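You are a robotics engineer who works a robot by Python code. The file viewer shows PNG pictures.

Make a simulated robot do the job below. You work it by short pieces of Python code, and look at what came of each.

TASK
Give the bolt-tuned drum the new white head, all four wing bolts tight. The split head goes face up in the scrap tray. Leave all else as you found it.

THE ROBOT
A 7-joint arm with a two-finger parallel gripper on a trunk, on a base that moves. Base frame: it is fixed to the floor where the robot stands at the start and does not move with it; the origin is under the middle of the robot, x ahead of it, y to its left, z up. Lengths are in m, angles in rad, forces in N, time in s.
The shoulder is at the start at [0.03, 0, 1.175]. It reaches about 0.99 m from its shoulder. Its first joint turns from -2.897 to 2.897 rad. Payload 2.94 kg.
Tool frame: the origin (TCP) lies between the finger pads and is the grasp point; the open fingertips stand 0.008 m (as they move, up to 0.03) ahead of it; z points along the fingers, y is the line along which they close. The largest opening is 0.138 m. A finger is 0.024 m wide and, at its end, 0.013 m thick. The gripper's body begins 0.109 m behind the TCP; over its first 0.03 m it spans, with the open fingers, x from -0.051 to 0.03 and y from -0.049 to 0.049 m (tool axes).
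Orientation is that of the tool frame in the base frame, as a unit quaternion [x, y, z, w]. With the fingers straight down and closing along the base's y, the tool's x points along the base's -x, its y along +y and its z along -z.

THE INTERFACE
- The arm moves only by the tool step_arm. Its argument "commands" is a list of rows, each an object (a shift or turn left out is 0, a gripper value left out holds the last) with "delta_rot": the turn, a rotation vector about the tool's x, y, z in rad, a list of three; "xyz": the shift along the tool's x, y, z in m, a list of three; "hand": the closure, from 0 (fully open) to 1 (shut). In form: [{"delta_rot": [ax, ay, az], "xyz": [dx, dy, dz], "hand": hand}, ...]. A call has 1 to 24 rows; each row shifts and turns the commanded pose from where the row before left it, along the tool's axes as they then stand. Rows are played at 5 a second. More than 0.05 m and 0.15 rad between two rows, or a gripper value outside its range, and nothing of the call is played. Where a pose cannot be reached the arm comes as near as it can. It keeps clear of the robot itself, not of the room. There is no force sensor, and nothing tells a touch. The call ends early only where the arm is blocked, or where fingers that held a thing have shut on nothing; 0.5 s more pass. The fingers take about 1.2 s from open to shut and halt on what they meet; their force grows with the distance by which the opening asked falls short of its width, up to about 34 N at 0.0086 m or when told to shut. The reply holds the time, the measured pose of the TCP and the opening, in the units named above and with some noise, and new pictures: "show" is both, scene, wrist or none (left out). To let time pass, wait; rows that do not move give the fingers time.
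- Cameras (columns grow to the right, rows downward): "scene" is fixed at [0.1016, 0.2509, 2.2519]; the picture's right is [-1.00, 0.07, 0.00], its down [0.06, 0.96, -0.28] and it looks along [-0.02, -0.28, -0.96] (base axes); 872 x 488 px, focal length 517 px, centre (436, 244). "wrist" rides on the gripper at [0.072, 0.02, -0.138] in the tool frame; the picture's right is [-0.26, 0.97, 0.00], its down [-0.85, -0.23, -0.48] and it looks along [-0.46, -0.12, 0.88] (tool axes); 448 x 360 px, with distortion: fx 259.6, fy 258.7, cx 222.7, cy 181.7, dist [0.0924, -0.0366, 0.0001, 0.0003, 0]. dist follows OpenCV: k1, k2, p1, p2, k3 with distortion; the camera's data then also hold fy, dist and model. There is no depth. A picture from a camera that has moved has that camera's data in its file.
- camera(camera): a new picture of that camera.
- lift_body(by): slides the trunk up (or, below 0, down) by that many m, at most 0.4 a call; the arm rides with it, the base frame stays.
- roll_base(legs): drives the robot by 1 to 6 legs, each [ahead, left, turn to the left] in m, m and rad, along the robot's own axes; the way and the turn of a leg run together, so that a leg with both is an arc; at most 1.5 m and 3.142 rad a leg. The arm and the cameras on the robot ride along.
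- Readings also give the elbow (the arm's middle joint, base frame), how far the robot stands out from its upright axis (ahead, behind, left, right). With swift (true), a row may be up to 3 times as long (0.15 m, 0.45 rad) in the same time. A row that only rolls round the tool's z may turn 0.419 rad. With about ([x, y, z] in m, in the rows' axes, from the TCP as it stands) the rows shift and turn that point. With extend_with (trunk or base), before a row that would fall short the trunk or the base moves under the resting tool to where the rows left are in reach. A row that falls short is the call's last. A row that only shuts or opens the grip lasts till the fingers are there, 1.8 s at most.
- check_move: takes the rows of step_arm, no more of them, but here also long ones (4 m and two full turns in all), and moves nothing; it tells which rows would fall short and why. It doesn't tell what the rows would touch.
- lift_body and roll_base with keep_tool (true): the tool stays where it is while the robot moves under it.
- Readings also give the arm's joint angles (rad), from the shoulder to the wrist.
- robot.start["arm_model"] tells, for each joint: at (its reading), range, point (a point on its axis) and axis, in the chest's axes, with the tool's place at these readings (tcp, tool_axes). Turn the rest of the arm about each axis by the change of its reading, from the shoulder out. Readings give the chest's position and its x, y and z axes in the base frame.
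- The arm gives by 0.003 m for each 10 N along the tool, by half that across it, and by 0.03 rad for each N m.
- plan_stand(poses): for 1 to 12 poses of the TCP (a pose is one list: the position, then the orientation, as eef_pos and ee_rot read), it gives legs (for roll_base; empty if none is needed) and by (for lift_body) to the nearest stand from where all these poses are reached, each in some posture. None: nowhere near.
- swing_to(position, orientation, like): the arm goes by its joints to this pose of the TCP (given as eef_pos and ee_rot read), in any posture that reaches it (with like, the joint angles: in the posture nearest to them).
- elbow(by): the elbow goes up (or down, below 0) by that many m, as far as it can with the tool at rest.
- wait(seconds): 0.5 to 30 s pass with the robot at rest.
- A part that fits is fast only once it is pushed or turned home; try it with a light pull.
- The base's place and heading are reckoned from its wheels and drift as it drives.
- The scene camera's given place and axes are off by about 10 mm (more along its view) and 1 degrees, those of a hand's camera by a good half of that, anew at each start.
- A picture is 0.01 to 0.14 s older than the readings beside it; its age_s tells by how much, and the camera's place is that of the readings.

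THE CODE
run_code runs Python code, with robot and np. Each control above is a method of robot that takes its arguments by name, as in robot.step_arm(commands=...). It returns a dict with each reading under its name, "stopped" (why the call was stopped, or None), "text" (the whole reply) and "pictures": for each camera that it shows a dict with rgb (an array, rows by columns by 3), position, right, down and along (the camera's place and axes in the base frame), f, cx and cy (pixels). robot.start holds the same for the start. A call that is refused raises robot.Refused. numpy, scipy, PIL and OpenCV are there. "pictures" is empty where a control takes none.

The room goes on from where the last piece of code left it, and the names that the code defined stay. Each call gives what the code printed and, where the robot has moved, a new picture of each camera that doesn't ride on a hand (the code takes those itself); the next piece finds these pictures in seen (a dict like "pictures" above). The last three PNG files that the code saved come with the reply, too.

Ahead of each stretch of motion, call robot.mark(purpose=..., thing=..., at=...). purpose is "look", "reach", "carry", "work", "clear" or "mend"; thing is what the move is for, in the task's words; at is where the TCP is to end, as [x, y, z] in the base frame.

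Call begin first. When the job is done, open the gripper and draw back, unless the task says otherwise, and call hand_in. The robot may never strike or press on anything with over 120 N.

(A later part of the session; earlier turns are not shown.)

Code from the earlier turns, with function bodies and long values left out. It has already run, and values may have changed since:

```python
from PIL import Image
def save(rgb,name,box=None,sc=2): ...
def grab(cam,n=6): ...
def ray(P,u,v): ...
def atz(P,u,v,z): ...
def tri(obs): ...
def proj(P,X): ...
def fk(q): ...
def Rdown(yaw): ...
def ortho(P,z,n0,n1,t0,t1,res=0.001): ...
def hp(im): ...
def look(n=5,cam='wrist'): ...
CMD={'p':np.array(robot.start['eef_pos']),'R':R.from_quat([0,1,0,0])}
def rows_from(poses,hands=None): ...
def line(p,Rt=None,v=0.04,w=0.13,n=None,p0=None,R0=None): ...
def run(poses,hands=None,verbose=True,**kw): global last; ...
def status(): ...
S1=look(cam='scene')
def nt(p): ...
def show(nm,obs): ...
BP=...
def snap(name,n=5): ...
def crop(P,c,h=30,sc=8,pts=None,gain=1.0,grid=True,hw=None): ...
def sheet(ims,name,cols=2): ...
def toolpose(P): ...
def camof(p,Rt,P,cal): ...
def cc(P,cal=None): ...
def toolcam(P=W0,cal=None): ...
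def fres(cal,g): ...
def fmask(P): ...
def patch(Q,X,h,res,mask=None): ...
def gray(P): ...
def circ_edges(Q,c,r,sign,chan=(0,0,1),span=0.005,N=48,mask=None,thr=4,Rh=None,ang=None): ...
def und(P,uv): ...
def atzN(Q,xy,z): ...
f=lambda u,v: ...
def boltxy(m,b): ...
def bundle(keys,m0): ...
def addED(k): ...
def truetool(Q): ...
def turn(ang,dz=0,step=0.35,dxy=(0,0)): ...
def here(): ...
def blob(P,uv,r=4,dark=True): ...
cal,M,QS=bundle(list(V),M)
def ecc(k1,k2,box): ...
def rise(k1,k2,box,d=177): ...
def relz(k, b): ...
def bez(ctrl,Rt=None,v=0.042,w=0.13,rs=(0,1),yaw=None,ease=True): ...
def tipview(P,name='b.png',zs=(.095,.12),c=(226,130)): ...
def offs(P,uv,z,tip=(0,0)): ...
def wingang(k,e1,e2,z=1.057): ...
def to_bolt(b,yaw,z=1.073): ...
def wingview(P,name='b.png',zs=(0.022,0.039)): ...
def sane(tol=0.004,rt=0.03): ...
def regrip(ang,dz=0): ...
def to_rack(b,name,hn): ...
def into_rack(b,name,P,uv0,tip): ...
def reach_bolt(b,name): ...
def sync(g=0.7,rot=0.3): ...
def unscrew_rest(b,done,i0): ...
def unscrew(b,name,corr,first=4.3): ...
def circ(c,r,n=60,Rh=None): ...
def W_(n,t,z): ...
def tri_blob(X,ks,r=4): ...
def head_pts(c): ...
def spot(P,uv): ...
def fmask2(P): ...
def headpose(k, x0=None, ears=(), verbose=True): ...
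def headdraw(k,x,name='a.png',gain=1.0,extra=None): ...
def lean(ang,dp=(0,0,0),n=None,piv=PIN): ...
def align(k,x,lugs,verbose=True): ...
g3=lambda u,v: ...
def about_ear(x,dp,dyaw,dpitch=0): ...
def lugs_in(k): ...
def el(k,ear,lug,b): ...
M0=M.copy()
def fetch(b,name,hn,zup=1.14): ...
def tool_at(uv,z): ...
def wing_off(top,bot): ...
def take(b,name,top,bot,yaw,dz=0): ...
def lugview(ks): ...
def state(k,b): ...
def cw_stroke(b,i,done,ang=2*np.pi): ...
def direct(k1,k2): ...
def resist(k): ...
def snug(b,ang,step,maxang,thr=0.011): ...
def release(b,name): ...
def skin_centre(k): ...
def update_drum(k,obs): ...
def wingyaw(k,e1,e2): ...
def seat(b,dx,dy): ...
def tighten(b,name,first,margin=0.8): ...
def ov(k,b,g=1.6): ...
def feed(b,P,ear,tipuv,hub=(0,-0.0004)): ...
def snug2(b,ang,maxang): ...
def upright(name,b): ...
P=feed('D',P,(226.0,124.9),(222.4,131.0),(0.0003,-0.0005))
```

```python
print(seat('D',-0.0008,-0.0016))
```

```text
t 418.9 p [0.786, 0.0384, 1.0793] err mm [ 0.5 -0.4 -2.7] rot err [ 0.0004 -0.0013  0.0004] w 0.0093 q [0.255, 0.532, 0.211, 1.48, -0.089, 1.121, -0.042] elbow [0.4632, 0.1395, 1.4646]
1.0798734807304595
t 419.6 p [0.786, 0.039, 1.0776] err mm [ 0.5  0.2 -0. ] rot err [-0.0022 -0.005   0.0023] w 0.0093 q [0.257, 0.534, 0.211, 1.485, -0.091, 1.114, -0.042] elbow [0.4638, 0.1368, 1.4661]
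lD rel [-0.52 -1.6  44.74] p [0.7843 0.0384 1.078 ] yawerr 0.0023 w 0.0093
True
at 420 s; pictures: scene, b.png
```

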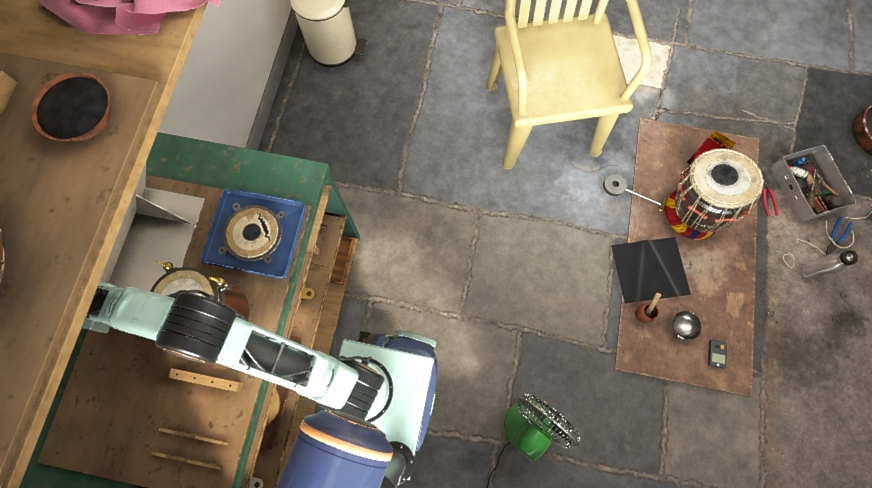

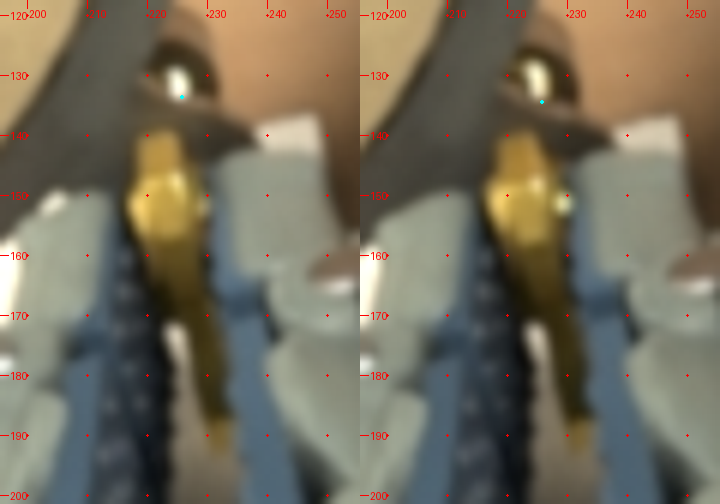

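```python
robot.mark(purpose='work',thing='fourth wing bolt',at=[*map(float,BP['D']),1.072])
Rn=Rdown(-0.28);run([(CMD['p']+[0,0,-0.0016]+CMD['R'].apply([0,0,.023])-Rn.apply([0,0,.023]),Rn)]);snap('mD');state('mD','D');lugview(['kD','lD','mD']);Image.open('b.png').save('c.png')
if sane(): k=tighten('D','fourth wing bolt',3.3,0.0)
```

```text
t 420.1 p [0.7856, 0.0395, 1.0783] err mm [-0.4  0.3  2.3] rot err [ 0.0014 -0.0042  0.001 ] w 0.0093 q [0.232, 0.548, 0.201, 1.461, -0.113, 1.141, -0.019] elbow [0.4702, 0.138, 1.4658]
mD rel [ 0.   -1.1  44.84] p [0.7847 0.0388 1.0803] yawerr 0.0017 w 0.0093
t 422.5 p [0.7867, 0.0389, 1.077] err mm [ 0.7 -0.3  1. ] rot err [ 0.0048  0.003  -0.0031] w 0.0093 q [-0.23, 0.592, -0.483, 1.456, 0.29, 1.168, 3.0] elbow [0.499, 0.2119, 1.4586]
t 427.6 p [0.7872, 0.0386, 1.0714] err mm [ 0.9 -0.5 -4.8] rot err [-0.0035  0.0028  0.0009] w 0.0093 q [0.634, 0.695, 0.841, 1.464, -0.534, 1.222, -2.714] elbow [0.4478, 0.0616, 1.436]
at 428 s; pictures: scene, b.png, c.png
```

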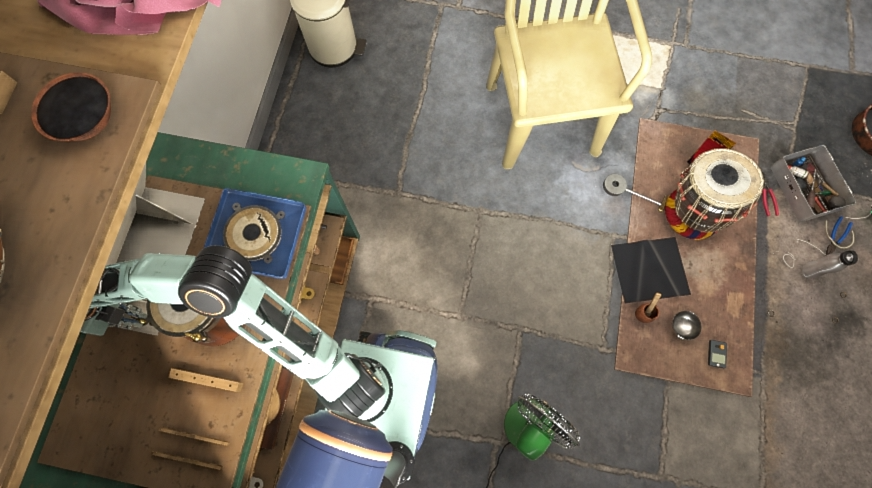

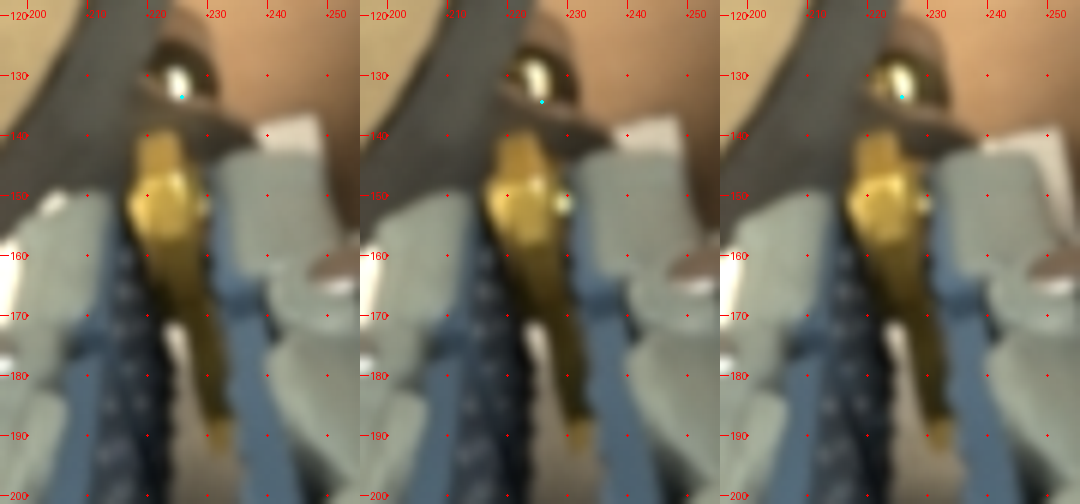

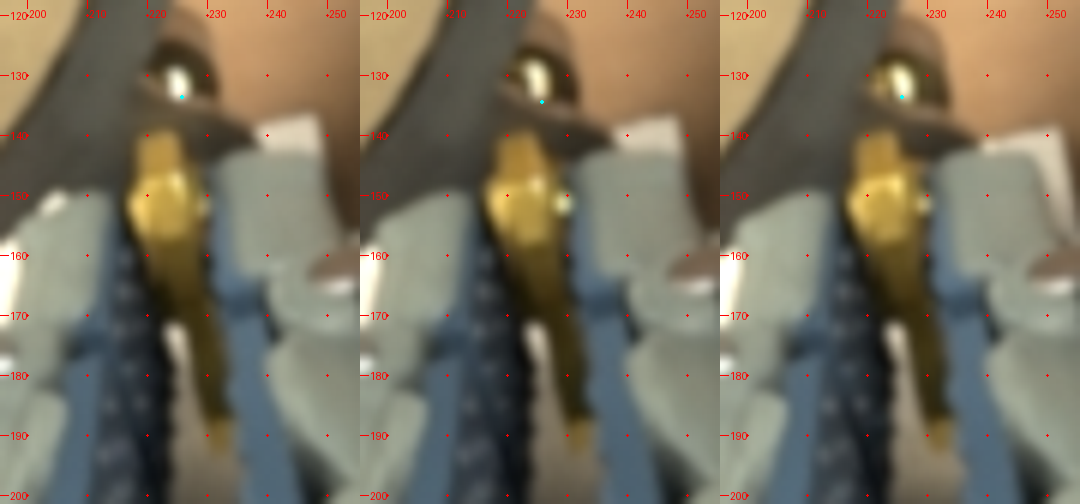

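```python
sync(0.9,0);snap('sD2');state('sD2','D')
ok=run(turn(-2*np.pi,-0.0012,0.40)) and sane();snap('tD2');state('tD2','D');print(direct('sD2','tD2'))
if ok and cw_stroke('D',3,1.525) and cw_stroke('D',4,2.525) and resist('tD4')<0.012 and cw_stroke('D',5,3.525,2*np.pi-3.3):
    print(resist('tD5'));k=snug2('D',8*np.pi,8*np.pi+1.3);lugview(['sD2','sD5','tD5',k])
```

```text
sD2 rel [ 1.71 -1.79 39.25] p [0.7873 0.0378 1.0723] yawerr 0.0046 w 0.0093
t 431.2 p [0.7874, 0.0384, 1.0701] err mm [ 0.2  0.1 -1.2] rot err [ 0.005  -0.0052 -0.0031] w 0.0093 q [-0.23, 0.593, -0.482, 1.468, 0.293, 1.15, 2.998] elbow [0.4996, 0.2132, 1.4566]
tD2 rel [ 1.63 -2.26 37.86] p [0.787  0.0378 1.0722] yawerr -0.0036 w 0.0093
[[array([-0.12, -0.07, -1.05])]]
t 436.6 p [0.7875, 0.0379, 1.0732] err mm [ 0.3 -0.3 -0.2] rot err [-0.0009 -0.0039 -0.005 ] w 0.0093 q [0.639, 0.695, 0.846, 1.466, -0.536, 1.22, -2.709] elbow [0.4481, 0.0583, 1.4356]
t 440.3 p [0.7868, 0.0397, 1.0726] err mm [-0.4  1.5  0.6] rot err [ 0.0011 -0.0043 -0.0093] w 0.0093 q [-0.227, 0.592, -0.476, 1.466, 0.288, 1.15, 3.007] elbow [0.5006, 0.2143, 1.4569]
sD3 rel [ 2.07 -2.15 39.99] p [0.7876 0.0389 1.0744] yawerr -0.0044 w 0.0093
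tD3 rel [ 2.1  -2.28 39.06] p [0.7877 0.0377 1.0724] yawerr -0.008 w 0.0093
sink [-0.04 -0.01 -1.  ]
t 445.4 p [0.7874, 0.0377, 1.0724] err mm [ 0.2 -0.8 -1.6] rot err [ 0.0063  0.0006 -0.005 ] w 0.0093 q [0.639, 0.698, 0.848, 1.461, -0.534, 1.225, -2.709] elbow [0.4442, 0.0587, 1.4383]
t 449.1 p [0.7871, 0.0384, 1.0725] err mm [-0.1 -0.1 -0.1] rot err [ 0.005  -0.0052 -0.005 ] w 0.0093 q [-0.218, 0.59, -0.466, 1.468, 0.286, 1.147, 3.002] elbow [0.5026, 0.2121, 1.4583]
sD4 rel [ 2.13 -2.13 39.76] p [0.7883 0.0386 1.0731] yawerr -0.0038 w 0.0093
tD4 rel [ 1.99 -2.35 38.71] p [0.788  0.0373 1.0726] yawerr -0.0028 w 0.0093
sink [-0.15 -0.04 -1.06]
t 454.2 p [0.7883, 0.0379, 1.0698] err mm [ 0.9 -0.2 -3.1] rot err [-0.     -0.     -0.0031] w 0.0093 q [0.644, 0.705, 0.86, 1.468, -0.552, 1.222, -2.695] elbow [0.4462, 0.0538, 1.435]
t 456.4 p [0.7862, 0.0391, 1.0694] err mm [-1.2  1.  -2.7] rot err [ 0.0003  0.002  -0.0029] w 0.0096 q [0.227, 0.559, 0.192, 1.471, -0.112, 1.126, -0.016] elbow [0.47, 0.1421, 1.4645]
sD5 rel [ 1.84 -2.11 36.94] p [0.7868 0.0387 1.0707] yawerr -0.0051 w 0.0093
tD5 rel [-0.82 -1.18 36.49] p [0.7844 0.0397 1.0711] yawerr -0.0023 w 0.0096
-0.0026359480243144276
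over 4 turns 0.22 resist 0.0047 w 0.0096 p [0.7863, 0.0392, 1.0694]
over 4 turns 0.3 resist 0.0023 w 0.0096 p [0.787, 0.0394, 1.0706]
over 4 turns 0.38 resist 0.0247 w 0.0103 p [0.7869, 0.0375, 1.0693]
at 458 s; pictures: scene, b.png
```

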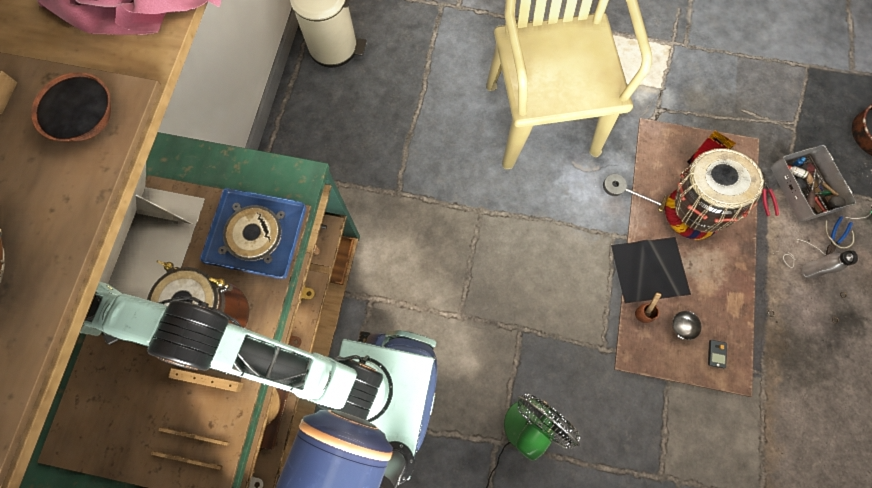

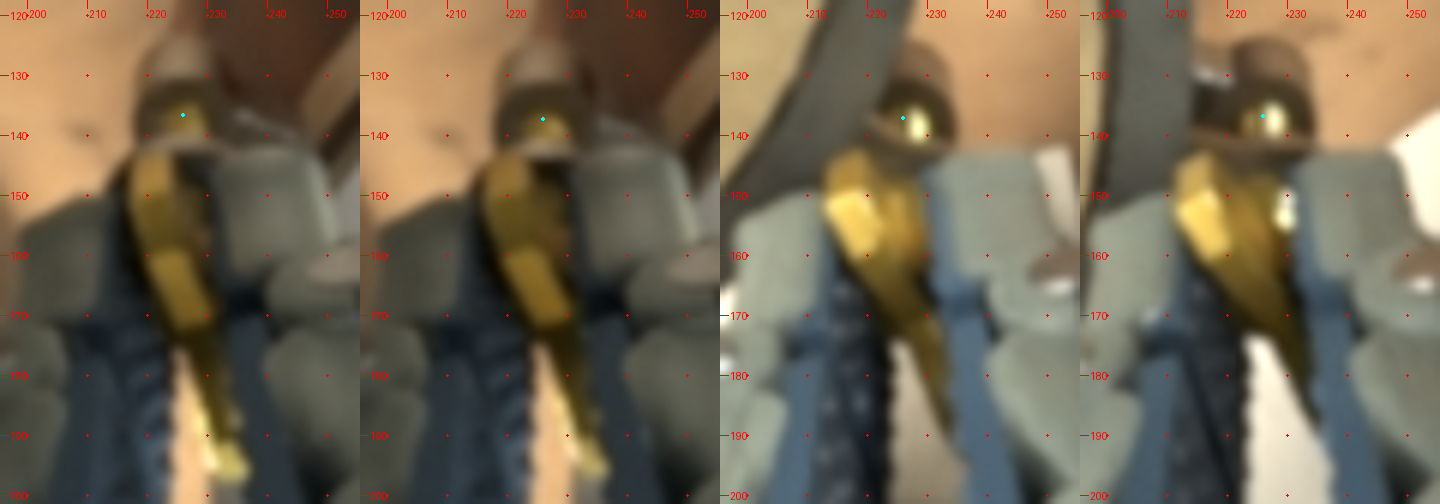

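```python
T=W_(0.52,0.24,1.17)
robot.mark(purpose='clear',thing='fourth wing bolt',at=[float(x) for x in T])
run(here(),[0.72]);P=snap('rD');sync();wingview(P,'c.png')
p=CMD['p'];ps=bez([[*p[:2],1.15],[*p[:2],1.17],T],None,v=0.04)
run(ps,[None]*4+[0.0]*(len(ps)-4));P=snap('end',8);save(P['rgb'],'a.png',None,3)
S2=look(6,'scene');a=Image.fromarray(S1['rgb'].astype(np.uint8)).crop((30,160,330,488)).resize((660,722),Image.BICUBIC);b=Image.fromarray(S2['rgb'].astype(np.uint8)).crop((30,160,330,488)).resize((660,722),Image.BICUBIC);sheet([a,b],'b.png',2)
print(skin_centre('rD')+(M[:2]-M0[:2])*1e3,np.degrees(M[5]-M0[5]))
```

```text
t 459.1 p [0.7877, 0.0391, 1.0715] err mm [ 0.3  1.  -0.5] rot err [ 0.      0.     -0.0018] w 0.0393 q [0.169, 0.555, 0.11, 1.468, -0.065, 1.122, 0.33] elbow [0.4772, 0.15, 1.4618]
t 462.5 p [0.5663, 0.0937, 1.1693] err mm [ 1.2  0.5 -0.7] rot err [-0.0006 -0.0019 -0.0013] w 0.1378 q [-0.311, -0.154, -0.452, 2.08, -0.073, 1.199, 0.267] elbow [0.2542, 0.2269, 1.5348]
[2.2225 2.6461] -4.564123708487519
at 463 s; pictures: scene, c.png, a.png, b.png
```

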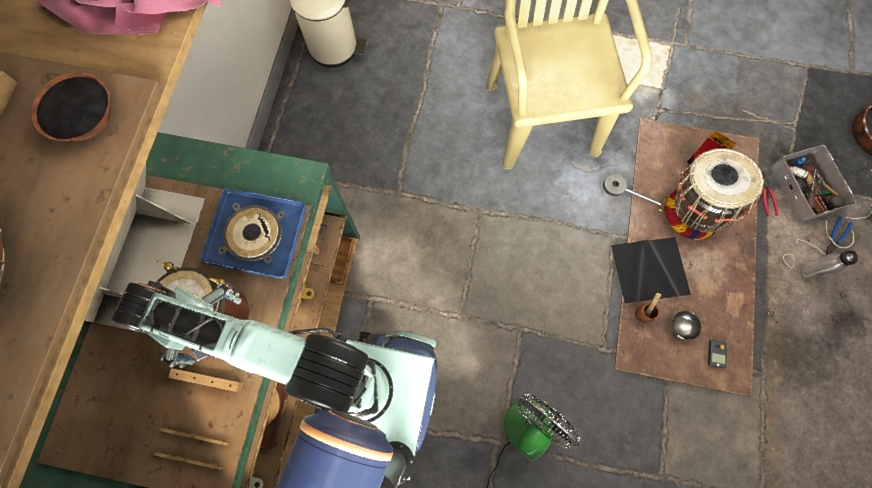

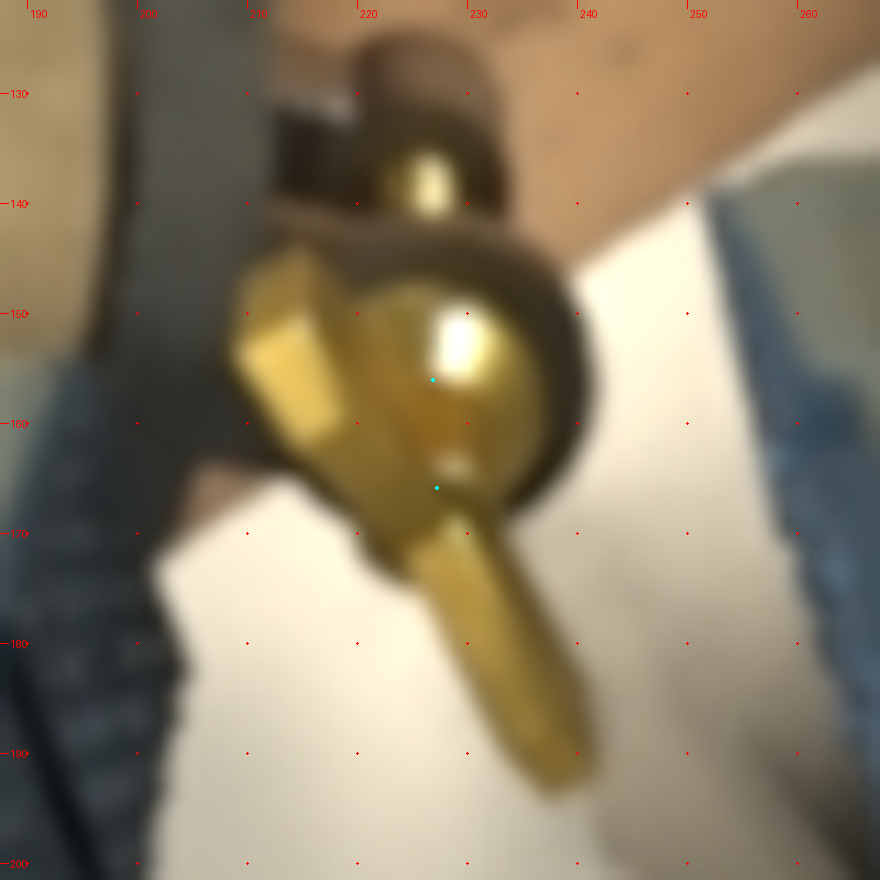

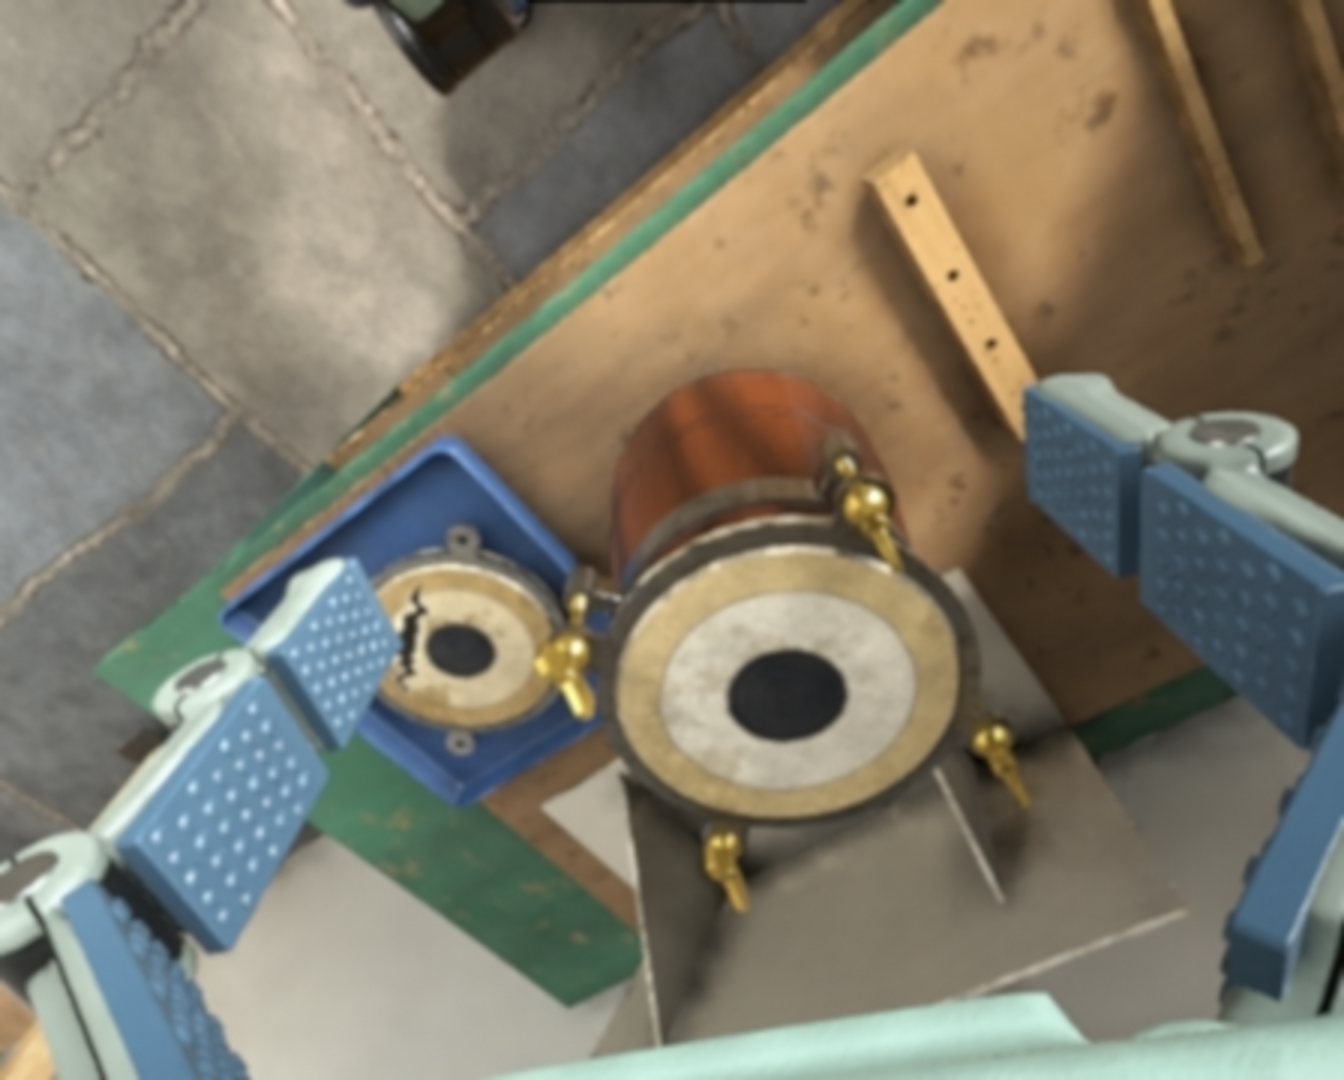

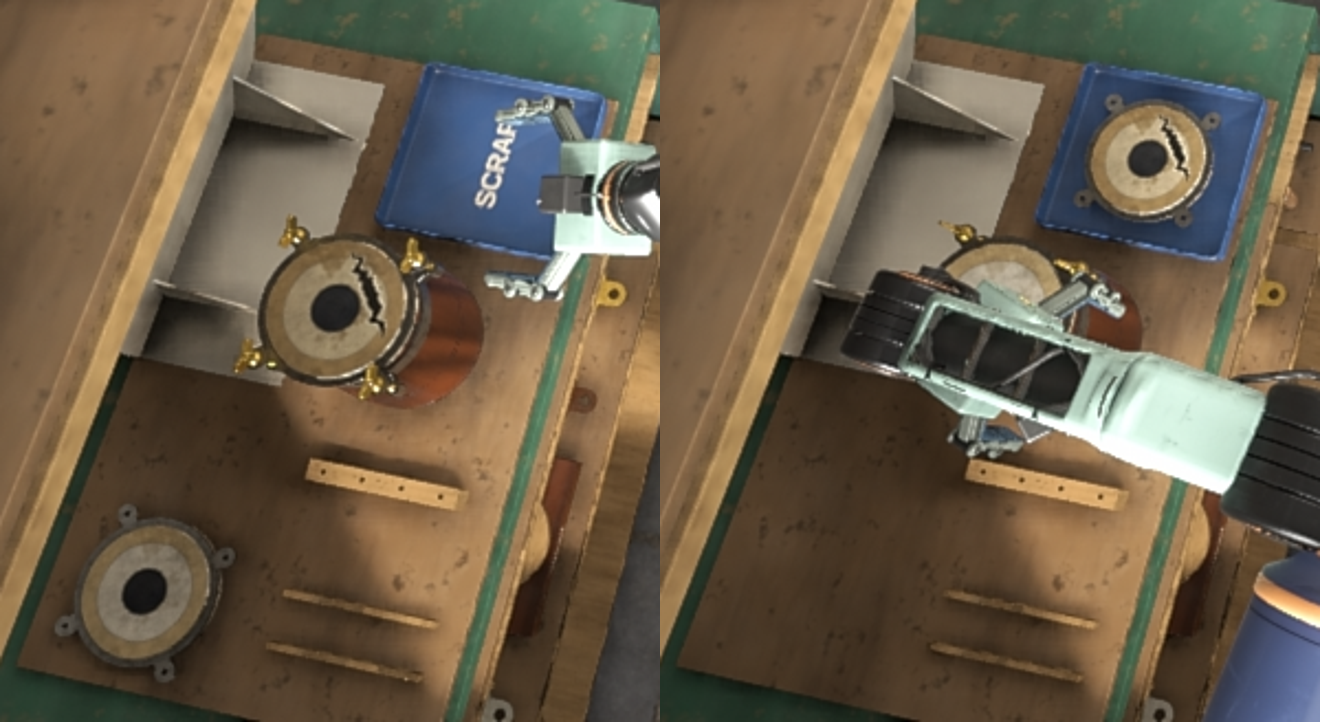

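Request:
hand_in()

```text
Handed in.
```

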